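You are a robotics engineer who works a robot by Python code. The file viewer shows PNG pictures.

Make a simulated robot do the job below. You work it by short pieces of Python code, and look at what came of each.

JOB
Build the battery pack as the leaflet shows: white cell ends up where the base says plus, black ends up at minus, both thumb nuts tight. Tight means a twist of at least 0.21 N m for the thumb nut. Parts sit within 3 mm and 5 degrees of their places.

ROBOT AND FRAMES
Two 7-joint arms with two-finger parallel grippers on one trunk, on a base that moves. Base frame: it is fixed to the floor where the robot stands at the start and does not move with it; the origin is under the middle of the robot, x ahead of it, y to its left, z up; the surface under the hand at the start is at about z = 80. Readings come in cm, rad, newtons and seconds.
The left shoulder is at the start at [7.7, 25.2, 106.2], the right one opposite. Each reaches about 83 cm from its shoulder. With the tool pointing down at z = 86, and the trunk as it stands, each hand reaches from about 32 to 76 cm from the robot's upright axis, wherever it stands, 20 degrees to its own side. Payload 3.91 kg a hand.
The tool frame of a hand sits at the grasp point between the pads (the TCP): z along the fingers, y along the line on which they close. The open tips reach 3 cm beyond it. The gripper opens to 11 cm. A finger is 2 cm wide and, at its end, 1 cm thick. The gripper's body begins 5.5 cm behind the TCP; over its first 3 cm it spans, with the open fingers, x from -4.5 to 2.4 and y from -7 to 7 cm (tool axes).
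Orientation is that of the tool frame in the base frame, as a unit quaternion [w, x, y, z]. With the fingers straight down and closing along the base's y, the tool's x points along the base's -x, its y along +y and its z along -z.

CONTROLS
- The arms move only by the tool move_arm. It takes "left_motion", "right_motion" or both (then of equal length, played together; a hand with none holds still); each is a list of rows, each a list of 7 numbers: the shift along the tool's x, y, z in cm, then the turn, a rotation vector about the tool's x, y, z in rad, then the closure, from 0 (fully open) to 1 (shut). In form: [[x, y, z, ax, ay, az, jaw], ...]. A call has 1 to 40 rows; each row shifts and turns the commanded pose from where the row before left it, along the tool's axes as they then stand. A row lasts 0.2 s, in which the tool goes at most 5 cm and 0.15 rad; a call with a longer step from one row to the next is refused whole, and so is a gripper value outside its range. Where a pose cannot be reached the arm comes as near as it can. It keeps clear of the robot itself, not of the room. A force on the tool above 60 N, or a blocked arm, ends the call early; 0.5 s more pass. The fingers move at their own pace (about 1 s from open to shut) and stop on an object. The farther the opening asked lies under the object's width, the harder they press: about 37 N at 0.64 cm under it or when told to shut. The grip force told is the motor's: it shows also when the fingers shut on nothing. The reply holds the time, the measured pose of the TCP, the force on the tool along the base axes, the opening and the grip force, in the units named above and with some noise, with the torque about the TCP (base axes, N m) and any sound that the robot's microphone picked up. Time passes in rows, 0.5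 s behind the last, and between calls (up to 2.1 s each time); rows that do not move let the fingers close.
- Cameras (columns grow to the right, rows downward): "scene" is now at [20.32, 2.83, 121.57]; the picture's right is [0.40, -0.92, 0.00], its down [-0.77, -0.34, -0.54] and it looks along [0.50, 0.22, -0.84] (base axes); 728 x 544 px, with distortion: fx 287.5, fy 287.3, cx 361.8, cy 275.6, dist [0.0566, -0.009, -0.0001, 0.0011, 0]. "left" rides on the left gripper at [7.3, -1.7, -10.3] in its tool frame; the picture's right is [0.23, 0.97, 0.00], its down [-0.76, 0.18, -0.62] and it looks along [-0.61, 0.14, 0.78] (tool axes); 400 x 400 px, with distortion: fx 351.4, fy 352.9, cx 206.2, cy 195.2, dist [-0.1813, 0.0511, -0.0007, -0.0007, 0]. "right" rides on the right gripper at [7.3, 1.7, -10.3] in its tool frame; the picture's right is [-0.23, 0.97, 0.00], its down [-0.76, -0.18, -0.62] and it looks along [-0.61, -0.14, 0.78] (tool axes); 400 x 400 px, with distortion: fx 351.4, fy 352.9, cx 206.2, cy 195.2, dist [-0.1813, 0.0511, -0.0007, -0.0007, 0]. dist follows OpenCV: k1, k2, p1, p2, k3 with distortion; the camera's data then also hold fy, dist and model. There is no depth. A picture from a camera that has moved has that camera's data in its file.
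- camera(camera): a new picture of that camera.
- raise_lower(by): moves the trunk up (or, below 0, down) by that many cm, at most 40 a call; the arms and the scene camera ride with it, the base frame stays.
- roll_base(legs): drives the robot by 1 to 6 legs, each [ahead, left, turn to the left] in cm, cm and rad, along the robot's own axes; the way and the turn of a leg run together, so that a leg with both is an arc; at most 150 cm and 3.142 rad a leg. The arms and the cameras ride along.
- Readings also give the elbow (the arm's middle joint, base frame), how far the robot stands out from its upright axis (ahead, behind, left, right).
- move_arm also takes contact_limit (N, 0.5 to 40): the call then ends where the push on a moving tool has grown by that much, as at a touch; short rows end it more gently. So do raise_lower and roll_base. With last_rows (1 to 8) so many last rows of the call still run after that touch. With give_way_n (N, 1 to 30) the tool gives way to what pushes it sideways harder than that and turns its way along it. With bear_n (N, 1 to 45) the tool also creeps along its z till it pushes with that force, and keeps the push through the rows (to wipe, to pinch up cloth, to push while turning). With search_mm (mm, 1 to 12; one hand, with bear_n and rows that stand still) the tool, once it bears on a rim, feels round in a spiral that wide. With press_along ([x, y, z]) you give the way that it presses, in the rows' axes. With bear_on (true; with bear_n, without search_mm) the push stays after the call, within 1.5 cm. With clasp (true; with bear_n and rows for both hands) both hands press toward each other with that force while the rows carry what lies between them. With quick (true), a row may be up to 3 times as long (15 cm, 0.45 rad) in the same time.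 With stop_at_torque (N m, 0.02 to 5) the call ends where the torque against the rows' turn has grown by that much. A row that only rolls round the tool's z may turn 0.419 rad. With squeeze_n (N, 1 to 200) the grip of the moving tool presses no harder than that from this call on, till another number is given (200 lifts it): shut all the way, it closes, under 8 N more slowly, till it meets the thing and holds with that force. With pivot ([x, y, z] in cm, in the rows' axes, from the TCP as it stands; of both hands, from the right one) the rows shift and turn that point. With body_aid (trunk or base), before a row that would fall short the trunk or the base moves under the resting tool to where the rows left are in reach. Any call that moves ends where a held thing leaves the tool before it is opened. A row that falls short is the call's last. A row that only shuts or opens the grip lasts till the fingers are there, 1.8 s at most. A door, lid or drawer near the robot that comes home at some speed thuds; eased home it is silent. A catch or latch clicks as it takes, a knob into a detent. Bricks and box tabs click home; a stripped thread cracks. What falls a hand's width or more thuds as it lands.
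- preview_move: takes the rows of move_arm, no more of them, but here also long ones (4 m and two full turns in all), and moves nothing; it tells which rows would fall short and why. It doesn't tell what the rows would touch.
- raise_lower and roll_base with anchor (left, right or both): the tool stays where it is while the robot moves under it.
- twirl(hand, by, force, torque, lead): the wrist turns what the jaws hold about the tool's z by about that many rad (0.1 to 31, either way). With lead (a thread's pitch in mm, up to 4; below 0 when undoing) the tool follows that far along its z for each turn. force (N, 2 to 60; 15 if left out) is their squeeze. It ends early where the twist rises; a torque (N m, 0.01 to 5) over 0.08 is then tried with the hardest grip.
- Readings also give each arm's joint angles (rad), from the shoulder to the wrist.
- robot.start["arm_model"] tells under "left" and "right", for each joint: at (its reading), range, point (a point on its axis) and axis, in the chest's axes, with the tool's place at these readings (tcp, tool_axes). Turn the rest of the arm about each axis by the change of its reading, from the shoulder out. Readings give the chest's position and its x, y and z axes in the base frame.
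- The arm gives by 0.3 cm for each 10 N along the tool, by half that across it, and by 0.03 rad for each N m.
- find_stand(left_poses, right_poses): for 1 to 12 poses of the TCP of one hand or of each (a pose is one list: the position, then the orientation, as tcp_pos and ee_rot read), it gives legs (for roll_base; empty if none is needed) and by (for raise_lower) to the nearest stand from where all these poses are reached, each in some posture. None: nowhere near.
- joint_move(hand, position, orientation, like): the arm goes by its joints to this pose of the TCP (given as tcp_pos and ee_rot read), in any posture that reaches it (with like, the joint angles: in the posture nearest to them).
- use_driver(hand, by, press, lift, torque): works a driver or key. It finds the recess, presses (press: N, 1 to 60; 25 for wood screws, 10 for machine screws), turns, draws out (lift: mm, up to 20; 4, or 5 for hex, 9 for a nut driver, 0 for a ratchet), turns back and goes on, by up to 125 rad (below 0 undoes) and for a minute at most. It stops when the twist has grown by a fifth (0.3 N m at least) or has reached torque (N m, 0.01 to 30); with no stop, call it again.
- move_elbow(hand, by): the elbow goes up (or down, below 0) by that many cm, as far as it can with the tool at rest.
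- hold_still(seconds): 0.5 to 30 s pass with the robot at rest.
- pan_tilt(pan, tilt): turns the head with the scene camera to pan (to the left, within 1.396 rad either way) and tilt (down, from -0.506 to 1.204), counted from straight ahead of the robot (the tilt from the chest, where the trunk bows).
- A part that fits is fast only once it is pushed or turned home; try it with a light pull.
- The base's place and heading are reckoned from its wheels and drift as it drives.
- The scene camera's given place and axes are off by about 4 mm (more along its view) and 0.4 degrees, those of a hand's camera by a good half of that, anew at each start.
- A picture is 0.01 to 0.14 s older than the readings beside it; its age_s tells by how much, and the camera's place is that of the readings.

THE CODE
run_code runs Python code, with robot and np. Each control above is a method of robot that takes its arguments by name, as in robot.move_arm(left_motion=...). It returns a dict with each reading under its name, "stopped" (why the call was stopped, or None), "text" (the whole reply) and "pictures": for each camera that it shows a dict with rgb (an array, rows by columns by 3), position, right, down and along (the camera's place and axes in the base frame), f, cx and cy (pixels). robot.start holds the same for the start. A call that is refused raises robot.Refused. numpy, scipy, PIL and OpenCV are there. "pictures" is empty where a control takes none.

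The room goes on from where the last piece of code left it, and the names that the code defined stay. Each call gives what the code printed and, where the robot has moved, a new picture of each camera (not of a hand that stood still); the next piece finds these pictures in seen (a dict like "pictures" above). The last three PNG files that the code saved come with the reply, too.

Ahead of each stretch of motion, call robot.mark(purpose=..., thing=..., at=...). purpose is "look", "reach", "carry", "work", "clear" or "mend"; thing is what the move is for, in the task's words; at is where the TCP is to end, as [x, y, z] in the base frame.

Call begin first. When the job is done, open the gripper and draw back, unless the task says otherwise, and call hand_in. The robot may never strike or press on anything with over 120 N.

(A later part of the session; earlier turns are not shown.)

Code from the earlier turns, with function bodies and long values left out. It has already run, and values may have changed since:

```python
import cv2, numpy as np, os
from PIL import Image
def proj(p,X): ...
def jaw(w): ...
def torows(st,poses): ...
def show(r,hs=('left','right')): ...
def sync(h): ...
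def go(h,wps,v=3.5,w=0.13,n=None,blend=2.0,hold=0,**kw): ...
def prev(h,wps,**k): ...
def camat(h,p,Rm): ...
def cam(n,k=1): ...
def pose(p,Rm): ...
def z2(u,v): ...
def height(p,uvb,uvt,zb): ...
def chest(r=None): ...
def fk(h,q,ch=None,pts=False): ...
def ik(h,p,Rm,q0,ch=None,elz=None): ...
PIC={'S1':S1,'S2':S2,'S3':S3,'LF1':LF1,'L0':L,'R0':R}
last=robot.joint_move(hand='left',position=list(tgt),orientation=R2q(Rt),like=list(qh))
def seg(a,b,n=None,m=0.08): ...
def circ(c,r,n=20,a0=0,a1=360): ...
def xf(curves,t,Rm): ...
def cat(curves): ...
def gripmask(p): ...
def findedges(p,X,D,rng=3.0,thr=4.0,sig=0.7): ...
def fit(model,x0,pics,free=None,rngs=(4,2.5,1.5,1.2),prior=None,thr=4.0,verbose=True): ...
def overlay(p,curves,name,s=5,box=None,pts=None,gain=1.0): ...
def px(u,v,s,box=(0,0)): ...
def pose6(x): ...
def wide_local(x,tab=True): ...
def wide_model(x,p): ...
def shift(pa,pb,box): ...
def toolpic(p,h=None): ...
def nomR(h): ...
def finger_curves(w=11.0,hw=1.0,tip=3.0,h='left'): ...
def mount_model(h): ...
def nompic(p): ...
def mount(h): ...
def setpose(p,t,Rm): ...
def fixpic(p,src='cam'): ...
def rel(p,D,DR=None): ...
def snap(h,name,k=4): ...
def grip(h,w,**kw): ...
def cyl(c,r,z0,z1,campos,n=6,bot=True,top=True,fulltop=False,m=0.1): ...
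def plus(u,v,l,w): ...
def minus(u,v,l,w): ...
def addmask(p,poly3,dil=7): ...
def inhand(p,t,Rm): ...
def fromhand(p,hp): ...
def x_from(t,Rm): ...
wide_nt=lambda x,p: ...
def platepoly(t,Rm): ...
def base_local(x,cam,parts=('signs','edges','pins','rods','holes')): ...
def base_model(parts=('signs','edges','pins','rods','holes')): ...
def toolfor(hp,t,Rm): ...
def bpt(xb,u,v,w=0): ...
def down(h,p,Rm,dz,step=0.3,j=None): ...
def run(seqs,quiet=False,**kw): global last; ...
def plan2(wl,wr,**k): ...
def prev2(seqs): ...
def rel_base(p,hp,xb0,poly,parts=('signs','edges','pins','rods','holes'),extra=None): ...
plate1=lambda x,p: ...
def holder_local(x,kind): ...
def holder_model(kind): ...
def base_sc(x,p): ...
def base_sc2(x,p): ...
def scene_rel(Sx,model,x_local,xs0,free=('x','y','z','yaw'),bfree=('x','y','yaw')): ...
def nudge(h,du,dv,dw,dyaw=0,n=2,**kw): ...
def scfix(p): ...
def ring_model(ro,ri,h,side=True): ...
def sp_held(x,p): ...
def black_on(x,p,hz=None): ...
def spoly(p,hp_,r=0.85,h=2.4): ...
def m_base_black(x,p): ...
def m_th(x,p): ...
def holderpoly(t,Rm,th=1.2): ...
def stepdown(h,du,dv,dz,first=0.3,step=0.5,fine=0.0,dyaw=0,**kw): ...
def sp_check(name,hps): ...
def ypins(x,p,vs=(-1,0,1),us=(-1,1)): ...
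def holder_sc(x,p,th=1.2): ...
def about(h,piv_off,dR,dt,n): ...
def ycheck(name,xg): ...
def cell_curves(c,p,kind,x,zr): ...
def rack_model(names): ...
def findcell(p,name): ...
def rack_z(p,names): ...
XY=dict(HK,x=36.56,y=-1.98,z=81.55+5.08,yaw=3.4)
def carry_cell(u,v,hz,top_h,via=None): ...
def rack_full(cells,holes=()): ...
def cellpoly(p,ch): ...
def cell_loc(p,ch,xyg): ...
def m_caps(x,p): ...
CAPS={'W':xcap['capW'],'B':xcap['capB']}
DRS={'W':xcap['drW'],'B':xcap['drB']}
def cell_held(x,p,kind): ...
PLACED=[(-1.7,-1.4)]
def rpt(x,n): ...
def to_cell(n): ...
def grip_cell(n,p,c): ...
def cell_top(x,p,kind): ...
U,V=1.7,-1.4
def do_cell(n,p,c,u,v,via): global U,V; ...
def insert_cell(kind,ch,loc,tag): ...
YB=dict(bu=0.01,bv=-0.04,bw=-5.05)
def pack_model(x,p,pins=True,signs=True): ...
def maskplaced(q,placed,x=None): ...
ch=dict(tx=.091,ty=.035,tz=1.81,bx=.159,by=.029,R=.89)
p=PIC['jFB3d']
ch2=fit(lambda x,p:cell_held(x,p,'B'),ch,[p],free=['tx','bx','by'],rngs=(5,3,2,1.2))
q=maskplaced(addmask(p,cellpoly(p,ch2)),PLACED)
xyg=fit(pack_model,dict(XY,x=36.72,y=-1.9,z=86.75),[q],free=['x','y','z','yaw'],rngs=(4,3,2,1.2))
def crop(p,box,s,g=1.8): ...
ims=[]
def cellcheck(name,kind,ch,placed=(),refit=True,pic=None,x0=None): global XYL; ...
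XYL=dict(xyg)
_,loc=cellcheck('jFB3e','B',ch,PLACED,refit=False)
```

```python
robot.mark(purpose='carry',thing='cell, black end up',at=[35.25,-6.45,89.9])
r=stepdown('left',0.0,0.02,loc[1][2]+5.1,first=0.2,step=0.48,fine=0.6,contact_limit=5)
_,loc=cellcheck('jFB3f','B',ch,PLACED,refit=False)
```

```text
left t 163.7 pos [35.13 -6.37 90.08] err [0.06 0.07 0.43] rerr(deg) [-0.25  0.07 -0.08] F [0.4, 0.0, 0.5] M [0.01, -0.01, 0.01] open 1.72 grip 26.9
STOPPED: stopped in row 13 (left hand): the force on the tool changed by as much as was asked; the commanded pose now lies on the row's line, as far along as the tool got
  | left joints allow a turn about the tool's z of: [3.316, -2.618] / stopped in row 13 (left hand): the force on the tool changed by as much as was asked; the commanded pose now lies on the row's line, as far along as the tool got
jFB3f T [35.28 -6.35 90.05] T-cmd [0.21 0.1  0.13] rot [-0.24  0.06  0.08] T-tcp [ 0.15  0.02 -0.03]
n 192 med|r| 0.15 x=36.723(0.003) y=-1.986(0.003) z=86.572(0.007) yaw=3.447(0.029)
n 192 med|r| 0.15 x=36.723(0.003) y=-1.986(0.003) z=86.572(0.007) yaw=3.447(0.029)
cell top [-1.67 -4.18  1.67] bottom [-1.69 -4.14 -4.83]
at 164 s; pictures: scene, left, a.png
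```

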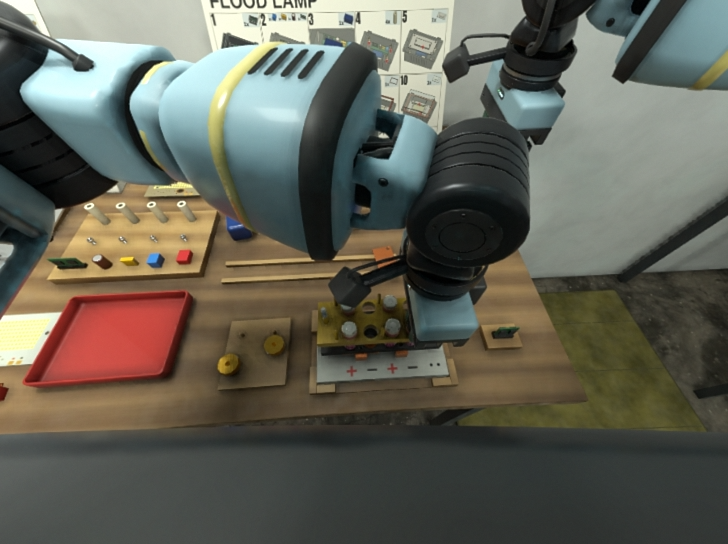

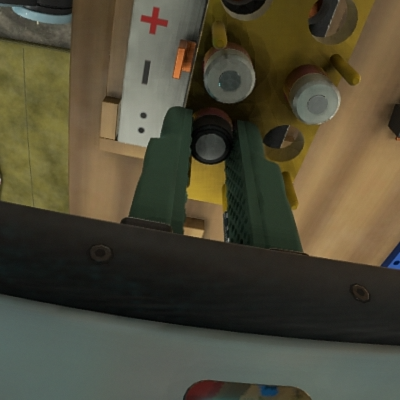

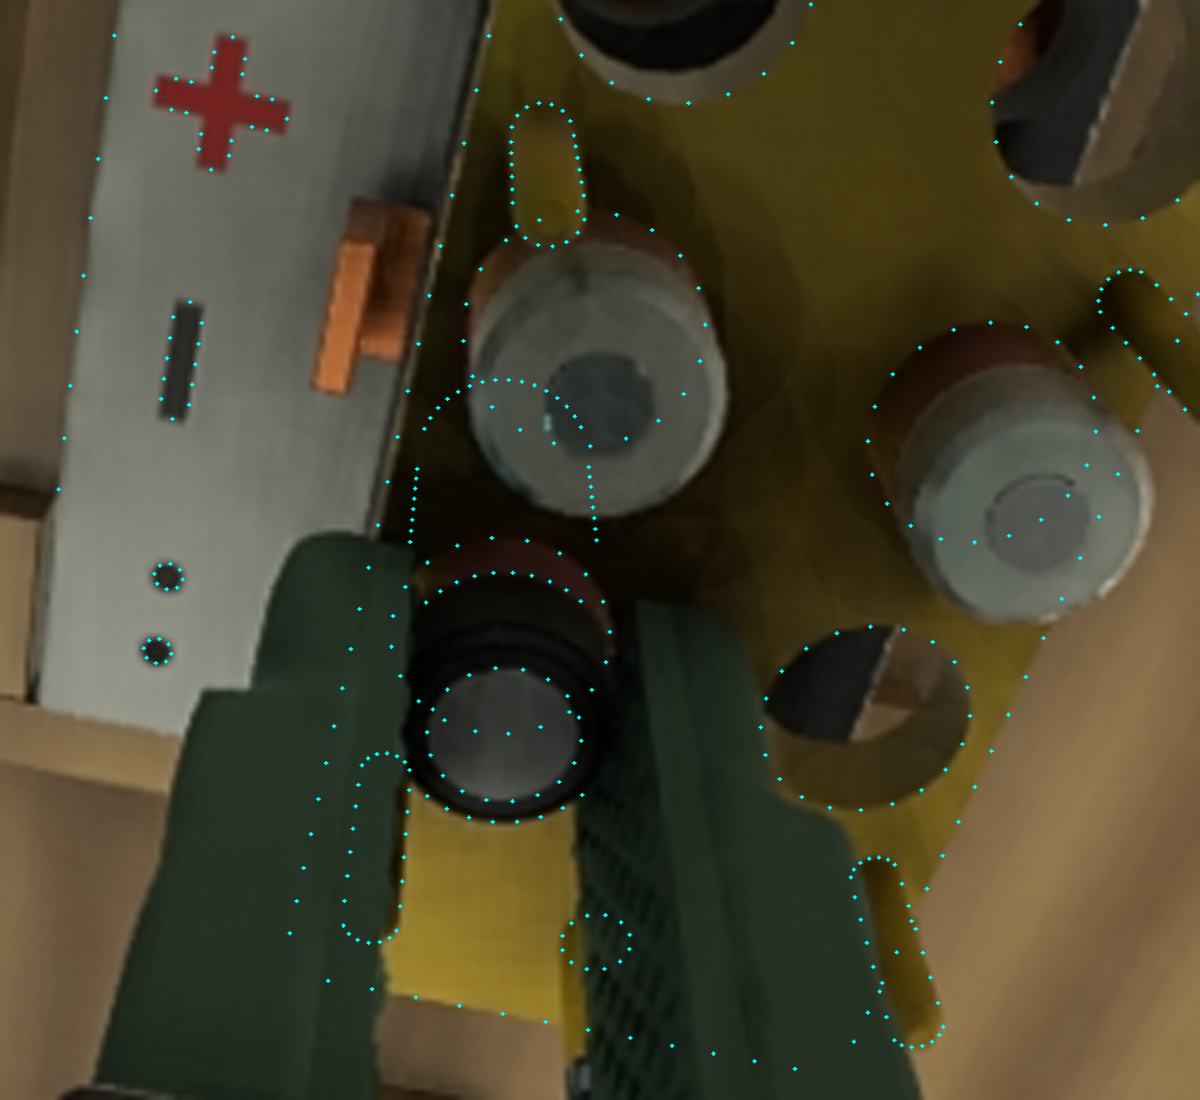

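```python
PLACED.append((U,V))
def insert_cell(kind,ch,loc,tag):
    du,dv=U-0.01-loc[1][0],V-0.02-loc[1][1]
    cu=lambda d:(max(d-0.1,0.0) if d>0 else 0.9*d)
    if np.hypot(du,dv)>0.12:
        r=stepdown('left',cu(du),0.8*dv,loc[1][2]-0.25,first=0.25,step=0.35,contact_limit=3)
        ch,loc=cellcheck(tag+'b',kind,ch,PLACED,refit=False)
        du,dv=U-0.01-loc[1][0],V-0.02-loc[1][1]
        if r['stopped'] or np.hypot(du,dv)>0.2: return False,loc
        cu=lambda d:0.6*d
    r=stepdown('left',cu(du),0.7*dv,loc[1][2]+5.05,first=0.15,step=0.48,fine=0.6,contact_limit=5)
    _,loc=cellcheck(tag+'c',kind,ch,PLACED,refit=False)
    ok=abs(loc[0][2]-1.68)<0.2
    if ok: PLACED.append((U,V))
    return ok,loc
p,c=to_cell('RB4'); print(c)
```

```text
left t 167.3 pos [65.2   3.38 92.76] err [-0.    0.23  0.05] rerr(deg) [0.07 0.25 0.33] F [0.1, -0.2, -0.2] M [0.01, 0.0, 0.02] open 4.0 grip 0.0
  | left joints allow a turn about the tool's z of: [2.094, -3.665]
hRB4 T [65.31  3.44 92.91] T-cmd [0.11 0.29 0.19] rot [-0.03  0.2   0.45] T-tcp [0.11 0.06 0.15]
n 123 med|r| 0.14 x=59.496(0.019) y=17.414(0.009) z=86.727(0.017) yaw=3.490(0.078)
n 40 med|r| 0.12 x=65.169(0.005) y=3.337(0.005)
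[65.17  3.34 86.73]
at 167 s; pictures: scene, left, b.png
```

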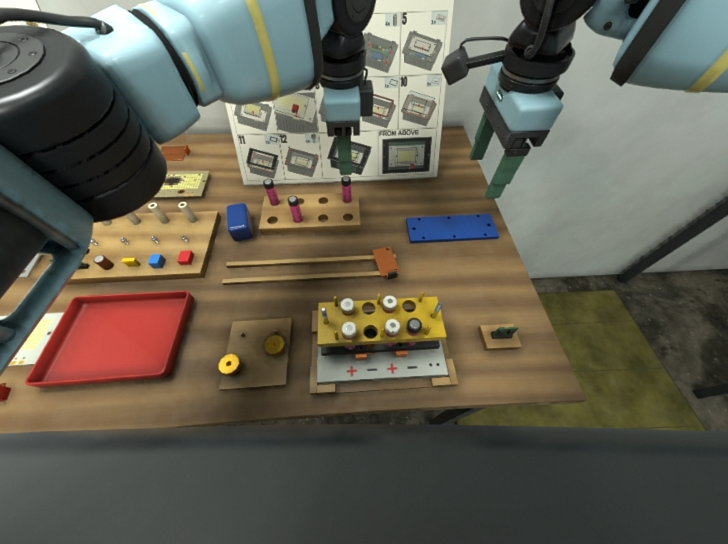

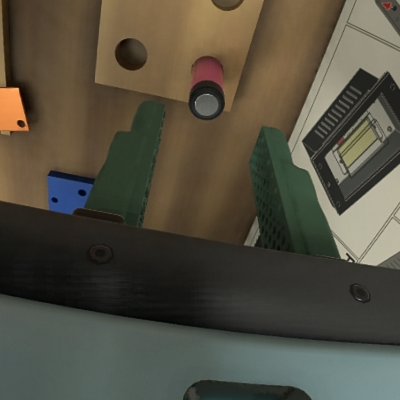

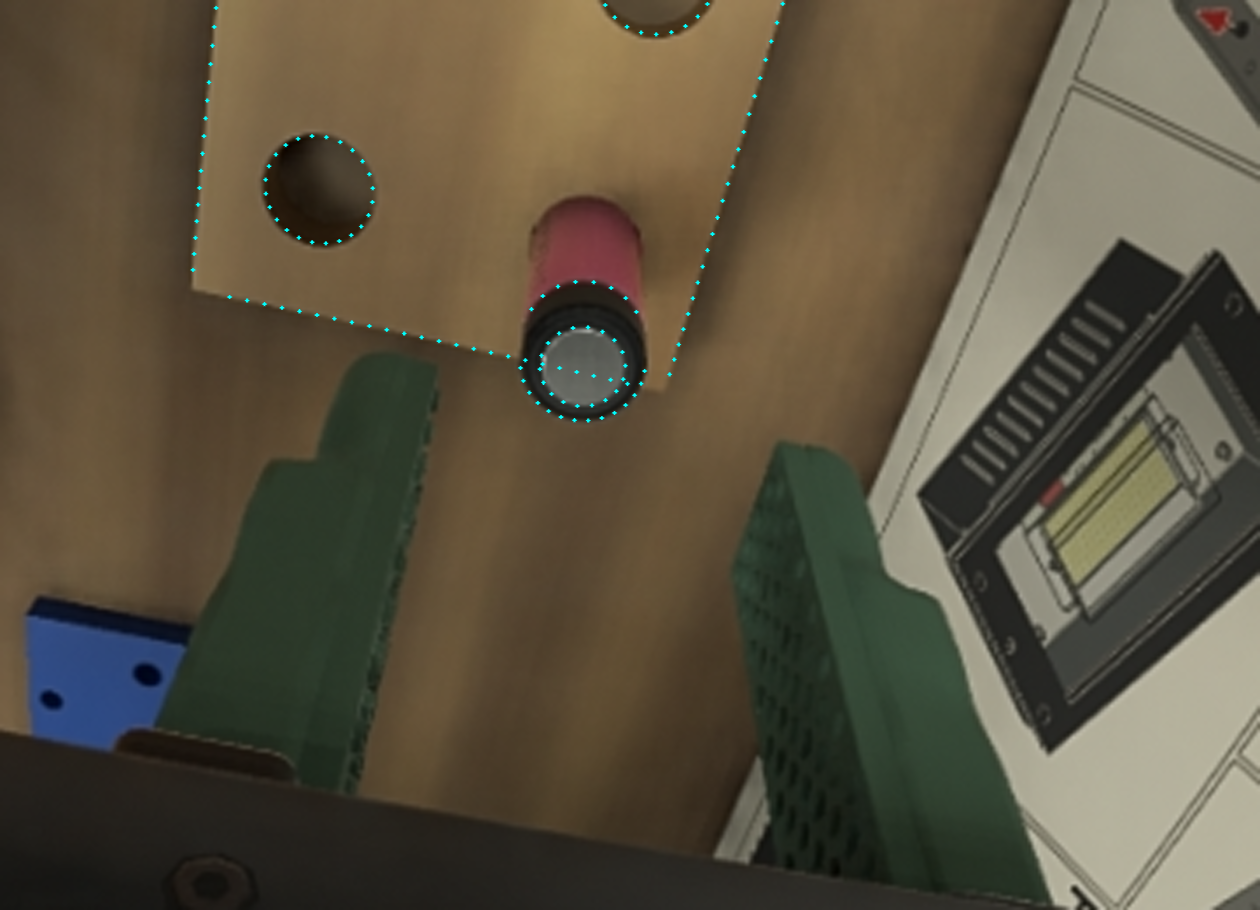

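```python
ok,loc=do_cell('RB4',p,c,1.7,-4.2,9.5); print(ok,loc)
```

```text
left t 169.3 pos [65.21  3.28 88.32] err [0.15 0.23 0.04] rerr(deg) [-0.27 -0.05  0.29] F [0.7, -0.6, 0.7] M [-0.03, -0.01, -0.02] open 1.67 grip 33.3
  | left joints allow a turn about the tool's z of: [2.269, -3.665]
iRB4 T [65.11  3.32 88.35] T-cmd [0.04 0.28 0.06] rot [-0.36  0.06  0.4 ] T-tcp [-0.1   0.04  0.03]
n 79 med|r| 0.21 x=59.551(0.018) y=17.507(0.009) z=86.632(0.012) yaw=3.053(0.079)
top z in hand 1.71
left t 172.5 pos [38.6  -6.21 95.37] err [ 0.03  0.06 -0.1 ] rerr(deg) [-0.25  0.07  0.57] F [0.2, 0.5, -0.4] M [0.02, -0.01, 0.01] open 1.67 grip 32.8
  | left joints allow a turn about the tool's z of: [3.142, -2.967]
jRB4 T [38.7  -6.23 95.44] T-cmd [ 0.14  0.04 -0.03] rot [-0.26 -0.01  0.57] T-tcp [ 0.1  -0.02  0.07]
n 66 med|r| 0.19 tx=0.103(0.004) bx=0.197(0.009) by=0.022(0.010)
n 105 med|r| 0.16 x=36.675(0.006) y=-2.003(0.007) z=86.539(0.015) yaw=3.457(0.064)
n 105 med|r| 0.16 x=36.675(0.006) y=-2.003(0.007) z=86.539(0.015) yaw=3.457(0.064)
cell top [ 1.8  -4.25  7.19] bottom [ 1.79 -4.18  0.69]
left t 175.9 pos [38.5  -6.34 90.02] err [ 0.02 -0.04  0.28] rerr(deg) [-0.33  0.15  0.57] F [-0.4, 0.1, 0.7] M [-0.01, 0.04, -0.01] open 1.67 grip 33.0
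  | left joints allow a turn about the tool's z of: [3.142, -2.793]
jRB4c T [38.67 -6.25 90.02] T-cmd [0.19 0.05 0.28] rot [-0.2  -0.04  0.48] T-tcp [ 0.17  0.09 -0.  ]
n 164 med|r| 0.21 x=36.767(0.003) y=-2.009(0.004) z=86.628(0.008) yaw=3.312(0.032)
n 164 med|r| 0.21 x=36.767(0.003) y=-2.009(0.004) z=86.628(0.008) yaw=3.312(0.032)
cell top [ 1.69 -4.25  1.67] bottom [ 1.68 -4.18 -4.83]
True [array([ 1.69, -4.25,  1.67]), array([ 1.68, -4.18, -4.83])]
at 176 s; pictures: scene, left, c.png, a.png
```

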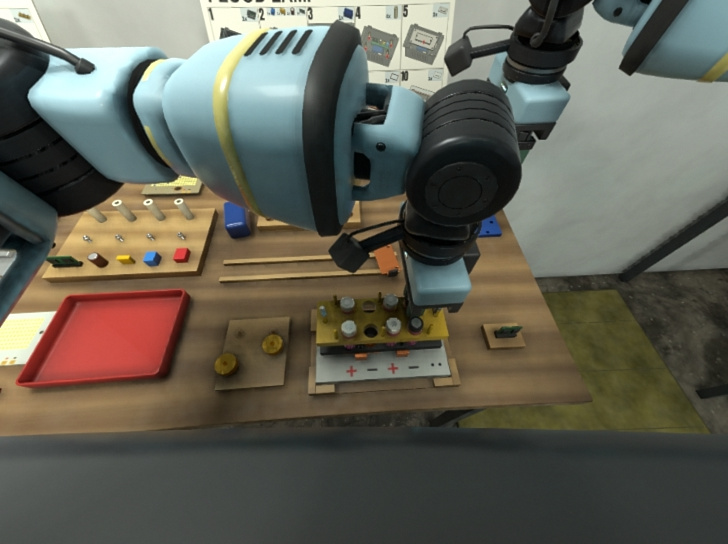

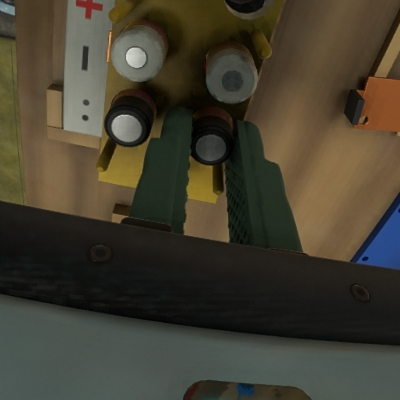

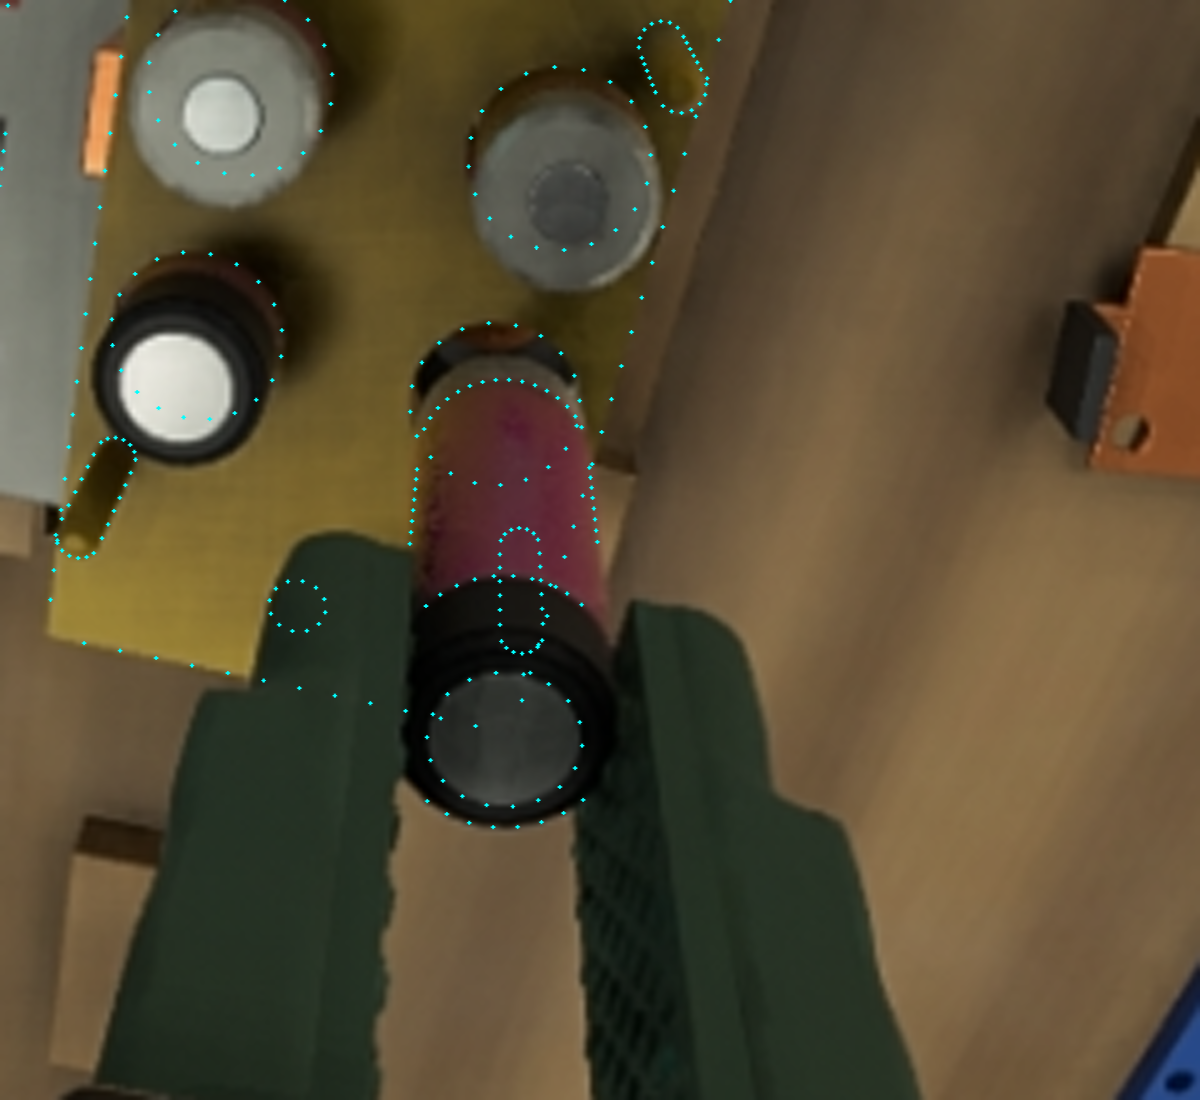

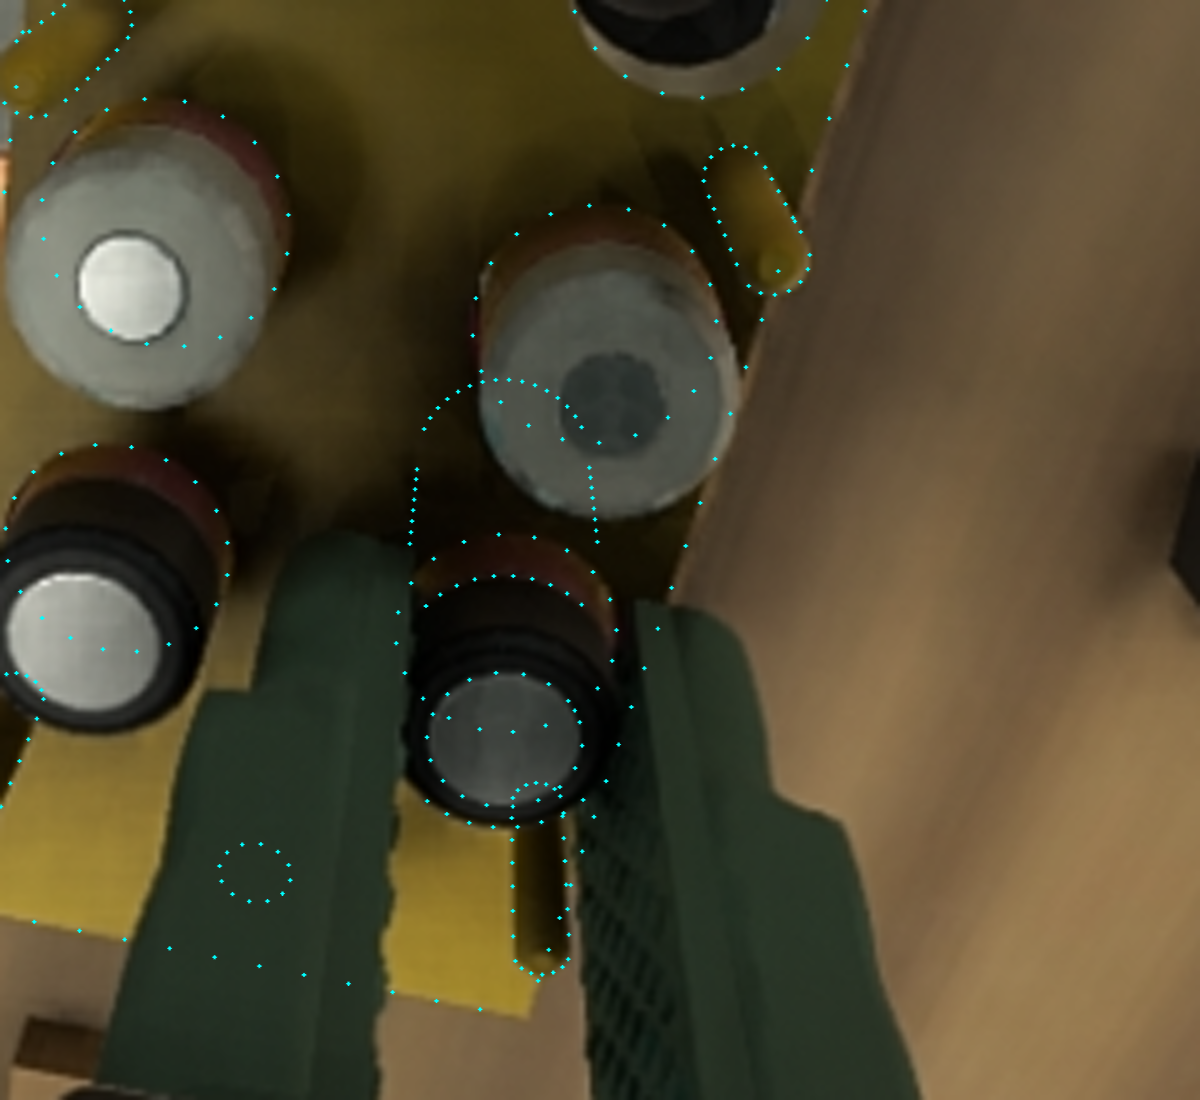

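```python
p,c=to_cell('FB2'); print(c); print(last.get('chest_position'), [k for k in last if 'chest' in k])
```

```text
left t 179.2 pos [59.73 12.58 92.77] err [-0.1   0.14  0.06] rerr(deg) [-0.25  0.24  0.16] F [-0.8, -0.8, 0.1] M [0.0, -0.01, 0.0] open 4.01 grip 0.0
  | left joints allow a turn about the tool's z of: [2.443, -3.491]
hFB2 T [59.81 12.7  92.65] T-cmd [-0.03  0.26 -0.06] rot [-0.33  0.17  0.31] T-tcp [ 0.08  0.12 -0.12]
n 280 med|r| 0.21 x=59.516(0.004) y=17.441(0.005) z=86.595(0.009) yaw=3.400(0.028)
n 40 med|r| 0.18 x=59.803(0.006) y=12.650(0.005)
[59.8  12.65 86.59]
None ['chest position', 'chest axes']
at 179 s; pictures: scene, left, b.png
```

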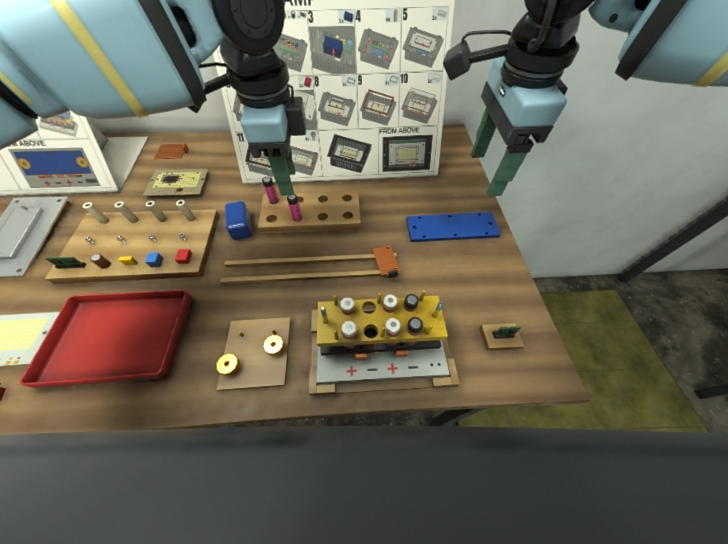

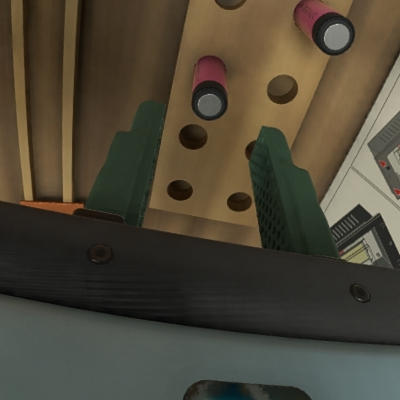

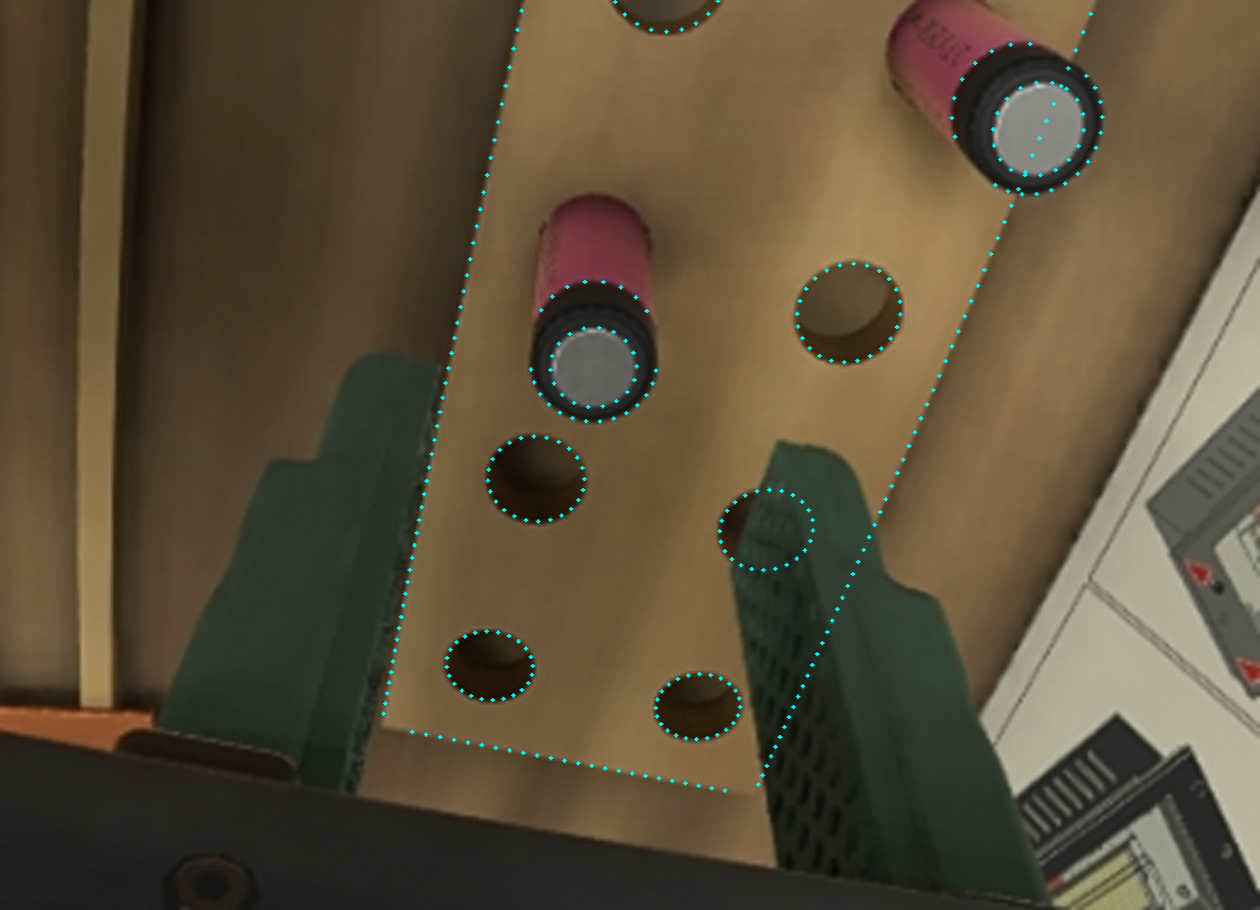

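```python
ok,loc=do_cell('FB2',p,c,-1.7,1.4,7); print(ok,loc)
```

```text
left t 181.2 pos [59.95 12.57 88.51] err [0.12 0.18 0.11] rerr(deg) [-0.08 -0.06  0.15] F [0.4, -0.1, 0.1] M [0.01, 0.01, -0.01] open 1.7 grip 26.9
  | left joints allow a turn about the tool's z of: [2.443, -3.491]
iFB2 T [59.98 12.67 88.53] T-cmd [0.15 0.27 0.13] rot [-0.15 -0.06  0.32] T-tcp [0.03 0.1  0.02]
n 139 med|r| 0.14 x=59.557(0.004) y=17.449(0.006) z=86.677(0.008) yaw=3.453(0.044)
top z in hand 1.85
left t 184.3 pos [34.95 -0.99 95.85] err [ 0.11 -0.11  0.24] rerr(deg) [-0.24 -0.09  0.  ] F [0.0, 0.3, -0.7] M [-0.02, -0.02, -0.03] open 1.7 grip 26.9
  | left joints allow a turn about the tool's z of: [3.316, -2.793]
jFB2 T [34.92 -0.89 95.9 ] T-cmd [ 0.08 -0.01  0.29] rot [-0.28  0.07  0.08] T-tcp [-0.03  0.1   0.05]
n 61 med|r| 0.23 tx=-0.008(0.005) bx=0.024(0.010) by=-0.016(0.010)
n 196 med|r| 0.16 x=36.661(0.003) y=-2.026(0.004) z=86.625(0.011) yaw=3.389(0.038)
n 196 med|r| 0.16 x=36.661(0.003) y=-2.026(0.004) z=86.625(0.011) yaw=3.389(0.038)
cell top [-1.63  1.22  7.43] bottom [-1.7   1.22  0.93]
left t 185.2 pos [34.85 -0.66 95.1 ] err [0.03 0.1  0.17] rerr(deg) [-0.08 -0.08  0.  ] F [-0.2, 0.3, -0.3] M [0.01, 0.02, -0.04] open 1.7 grip 26.9
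  | left joints allow a turn about the tool's z of: [3.316, -2.967]
jFB2b T [34.95 -0.64 95.05] T-cmd [0.13 0.12 0.12] rot [-0.16  0.02  0.15] T-tcp [ 0.1   0.02 -0.05]
n 217 med|r| 0.14 x=36.671(0.003) y=-1.970(0.004) z=86.499(0.009) yaw=3.415(0.034)
n 217 med|r| 0.14 x=36.671(0.003) y=-1.970(0.004) z=86.499(0.009) yaw=3.415(0.034)
cell top [-1.6   1.42  6.7 ] bottom [-1.66  1.43  0.2 ]
left t 188.8 pos [34.98 -0.74 90.1 ] err [0.19 0.05 0.42] rerr(deg) [-0.24 -0.09  0.  ] F [0.5, 0.2, -0.3] M [0.01, -0.04, 0.05] open 1.69 grip 25.9
STOPPED: stopped in row 14 (left hand): the force on the tool changed by as much as was asked; the commanded pose now lies on the row's line, as far along as the tool got
  | left joints allow a turn about the tool's z of: [3.316, -2.618] / stopped in row 14 (left hand): the force on the tool changed by as much as was asked; the commanded pose now lies on the row's line, as far along as the tool got
jFB2c T [35.01 -0.77 90.05] T-cmd [0.22 0.03 0.12] rot [-0.14 -0.04  0.07] T-tcp [ 0.03 -0.03 -0.05]
n 195 med|r| 0.15 x=36.770(0.002) y=-2.082(0.003) z=86.531(0.007) yaw=3.385(0.026)
n 195 med|r| 0.15 x=36.770(0.002) y=-2.082(0.003) z=86.531(0.007) yaw=3.385(0.026)
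cell top [-1.64  1.4   1.67] bottom [-1.69  1.42 -4.83]
True [array([-1.64,  1.4 ,  1.67]), array([-1.69,  1.42, -4.83])]
at 189 s; pictures: scene, left, c.png, a.png
```

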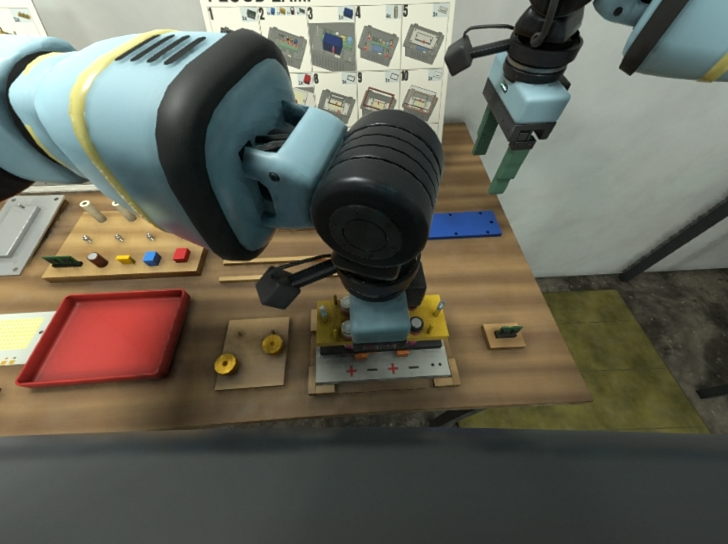

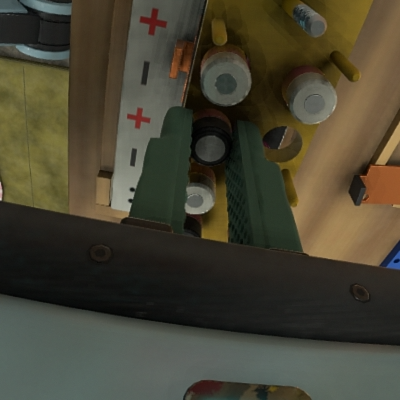

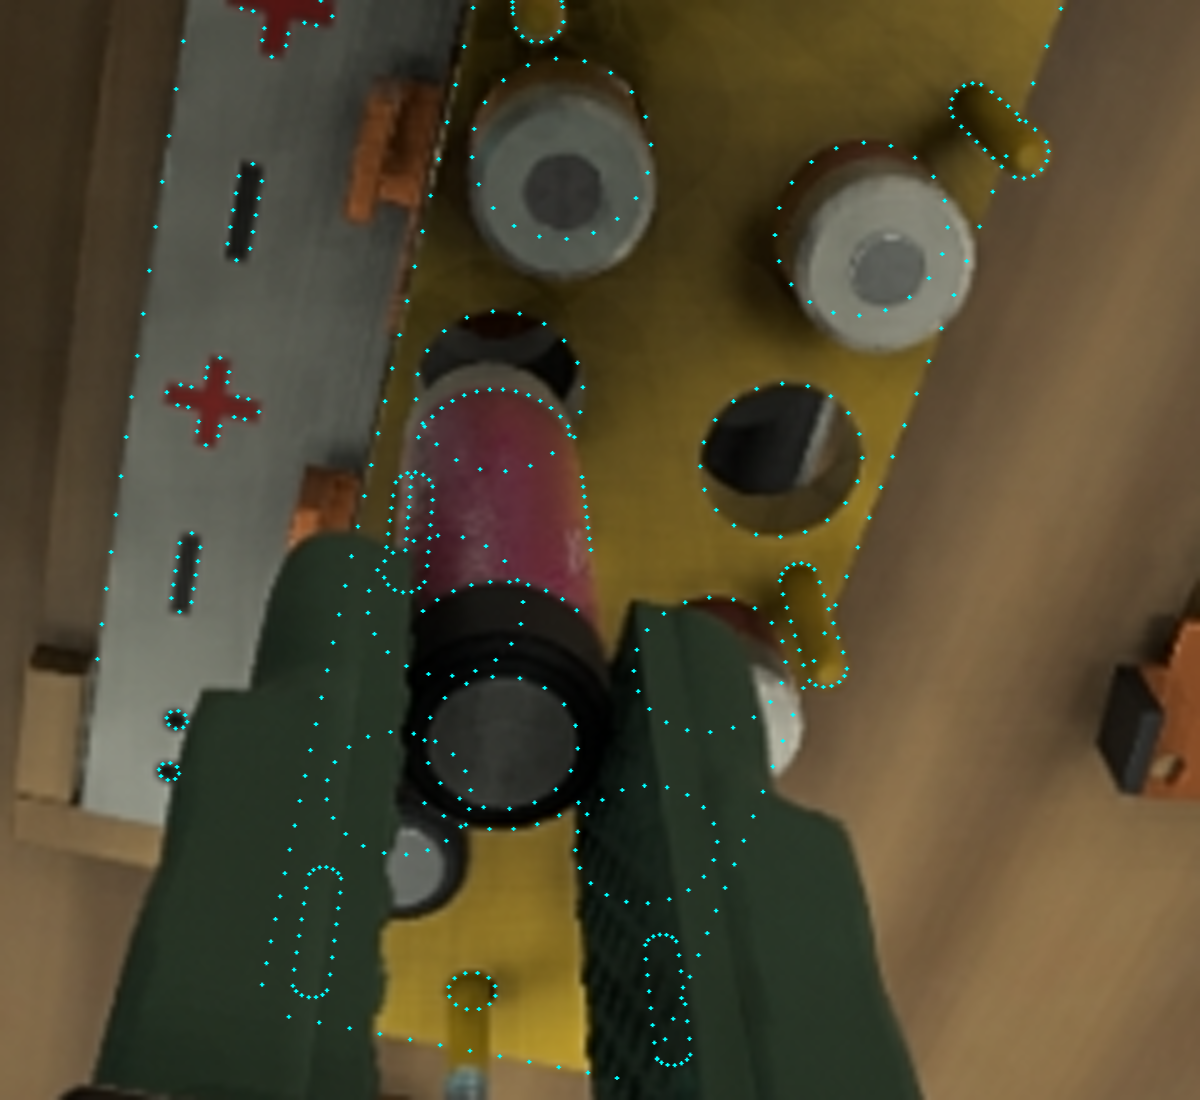

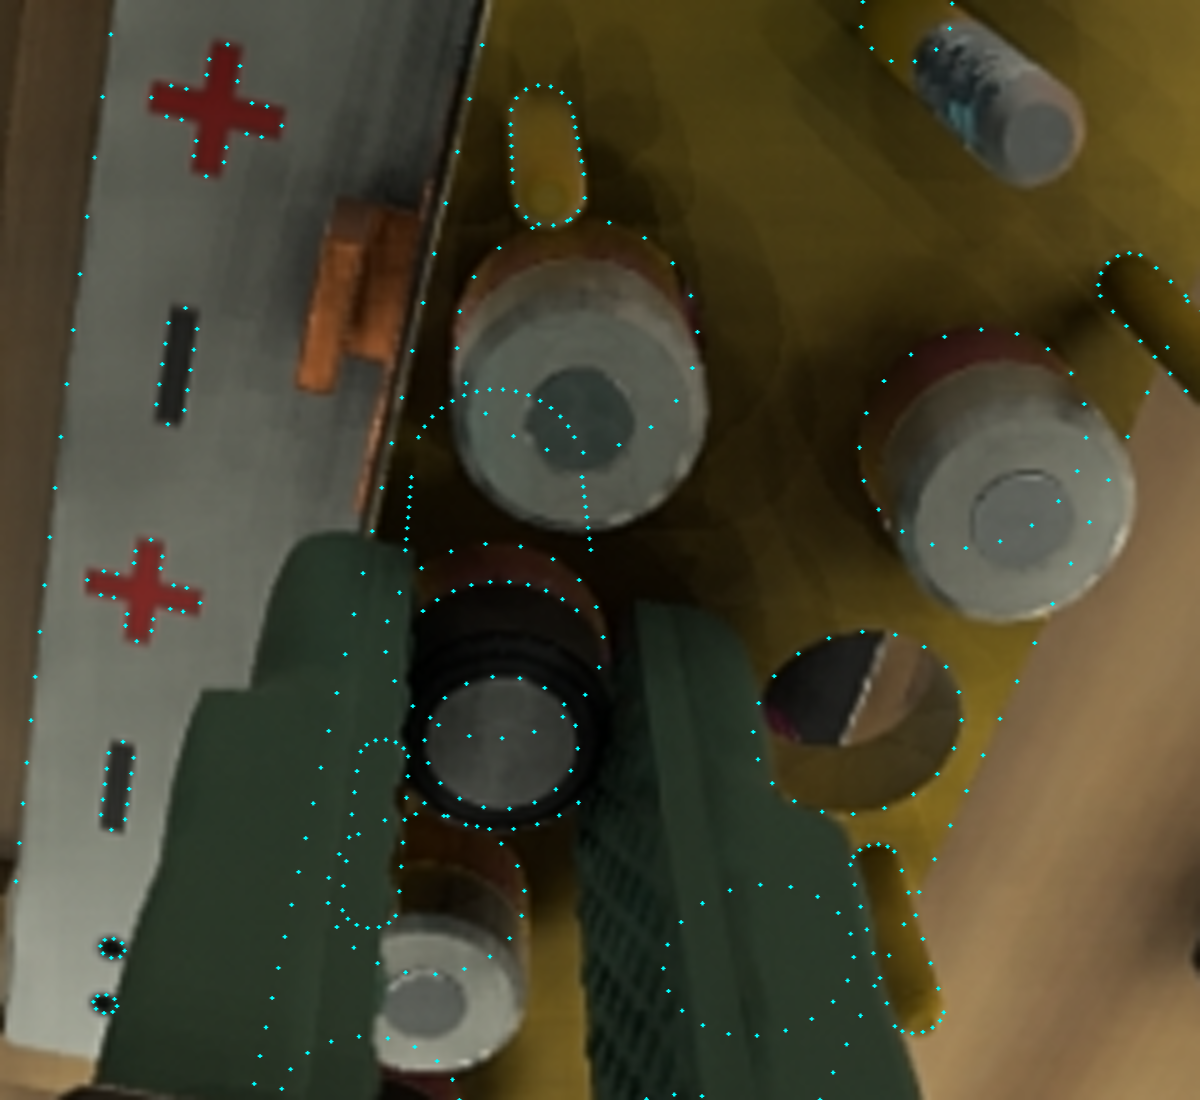

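```python
p,c=to_cell('RB1'); print(c)
```

```text
left t 192.2 pos [64.46 17.79 92.91] err [0.12 0.27 0.2 ] rerr(deg) [-0.    0.16  0.33] F [0.3, 1.1, 0.2] M [-0.01, 0.0, 0.0] open 4.03 grip 0.0
  | left joints allow a turn about the tool's z of: [2.094, -3.84]
hRB1 T [64.51 17.69 92.85] T-cmd [0.17 0.17 0.14] rot [-0.2   0.11  0.39] T-tcp [ 0.05 -0.1  -0.06]
n 253 med|r| 0.16 x=59.508(0.003) y=17.360(0.005) z=86.651(0.010) yaw=3.434(0.028)
n 40 med|r| 0.16 x=64.297(0.005) y=17.651(0.005)
[64.3  17.65 86.65]
at 192 s; pictures: scene, left, b.png
```

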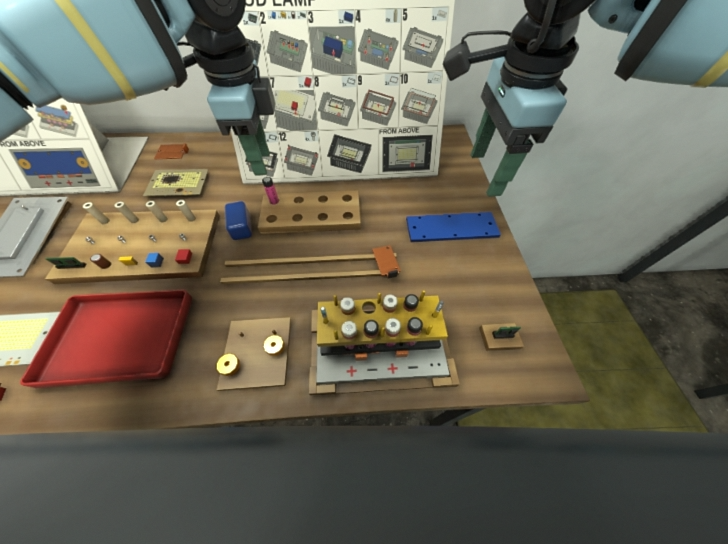

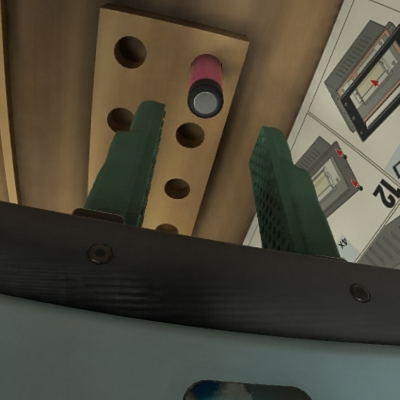

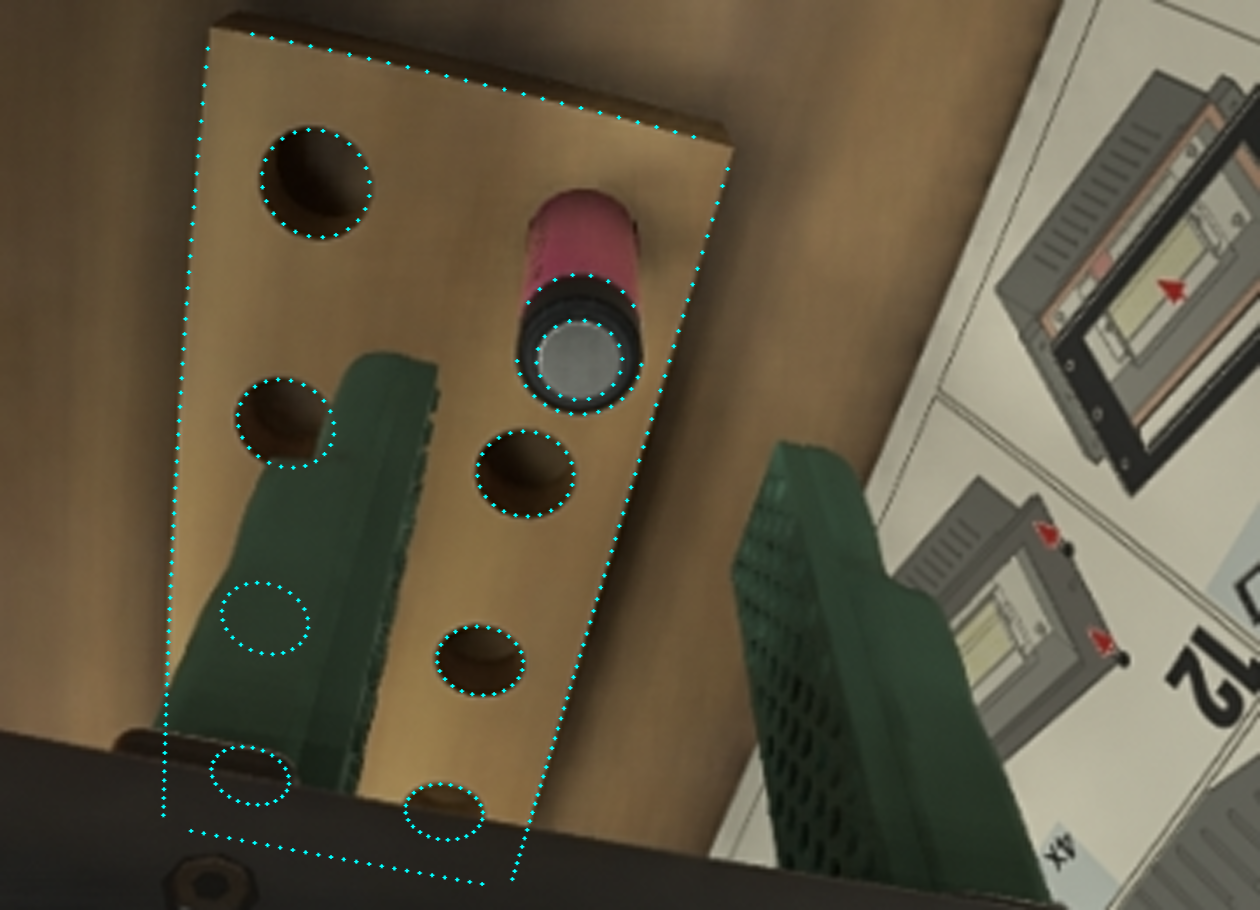

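```python
ok,loc=do_cell('RB1',p,c,1.7,1.4,7.5); print(ok,loc)
```

```text
left t 194.1 pos [64.25 17.74 88.49] err [0.12 0.26 0.23] rerr(deg) [-0.35 -0.05  0.31] F [0.7, 0.0, -0.4] M [0.01, 0.0, 0.02] open 1.7 grip 32.4
  | left joints allow a turn about the tool's z of: [2.094, -3.665]
iRB1 T [64.29 17.79 88.38] T-cmd [0.17 0.32 0.12] rot [-0.2  -0.12  0.35] T-tcp [ 0.04  0.05 -0.11]
n 151 med|r| 0.12 x=59.509(0.003) y=17.447(0.005) z=86.610(0.010) yaw=3.403(0.035)
top z in hand 1.77
left t 197.3 pos [38.21 -0.52 95.76] err [-0.02  0.16  0.23] rerr(deg) [0.   0.   0.49] F [-0.5, 0.4, -1.2] M [0.01, 0.03, 0.02] open 1.7 grip 32.3
  | left joints allow a turn about the tool's z of: [3.142, -3.142]
jRB1 T [38.29 -0.41 95.77] T-cmd [0.05 0.28 0.24] rot [-0.03  0.05  0.64] T-tcp [0.08 0.11 0.01]
n 60 med|r| 0.22 tx=-0.061(0.004) bx=-0.006(0.011) by=0.024(0.008)
n 180 med|r| 0.18 x=36.620(0.003) y=-1.930(0.006) z=86.659(0.014) yaw=3.474(0.032)
n 180 med|r| 0.18 x=36.620(0.003) y=-1.930(0.006) z=86.659(0.014) yaw=3.474(0.032)
cell top [1.79 1.36 7.34] bottom [1.77 1.41 0.84]
left t 201.1 pos [38.3  -0.67 90.  ] err [0.14 0.04 0.36] rerr(deg) [0.   0.   0.41] F [0.7, 0.7, -0.2] M [0.02, 0.0, 0.0] open 1.7 grip 32.8
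STOPPED: stopped in row 15 (left hand): the force on the tool changed by as much as was asked; the commanded pose now lies on the row's line, as far along as the tool got
  | left joints allow a turn about the tool's z of: [3.142, -2.793] / stopped in row 15 (left hand): the force on the tool changed by as much as was asked; the commanded pose now lies on the row's line, as far along as the tool got
jRB1c T [38.32 -0.67 90.04] T-cmd [0.16 0.04 0.27] rot [-0.02 -0.06  0.57] T-tcp [0.02 0.   0.04]
n 172 med|r| 0.25 x=36.669(0.002) y=-2.168(0.005) z=86.556(0.008) yaw=3.201(0.027)
n 172 med|r| 0.25 x=36.669(0.002) y=-2.167(0.005) z=86.556(0.008) yaw=3.198(0.027)
cell top [1.77 1.34 1.71] bottom [ 1.76  1.4  -4.79]
True [array([1.77, 1.34, 1.71]), array([ 1.76,  1.4 , -4.79])]
at 201 s; pictures: scene, left, c.png, a.png
```

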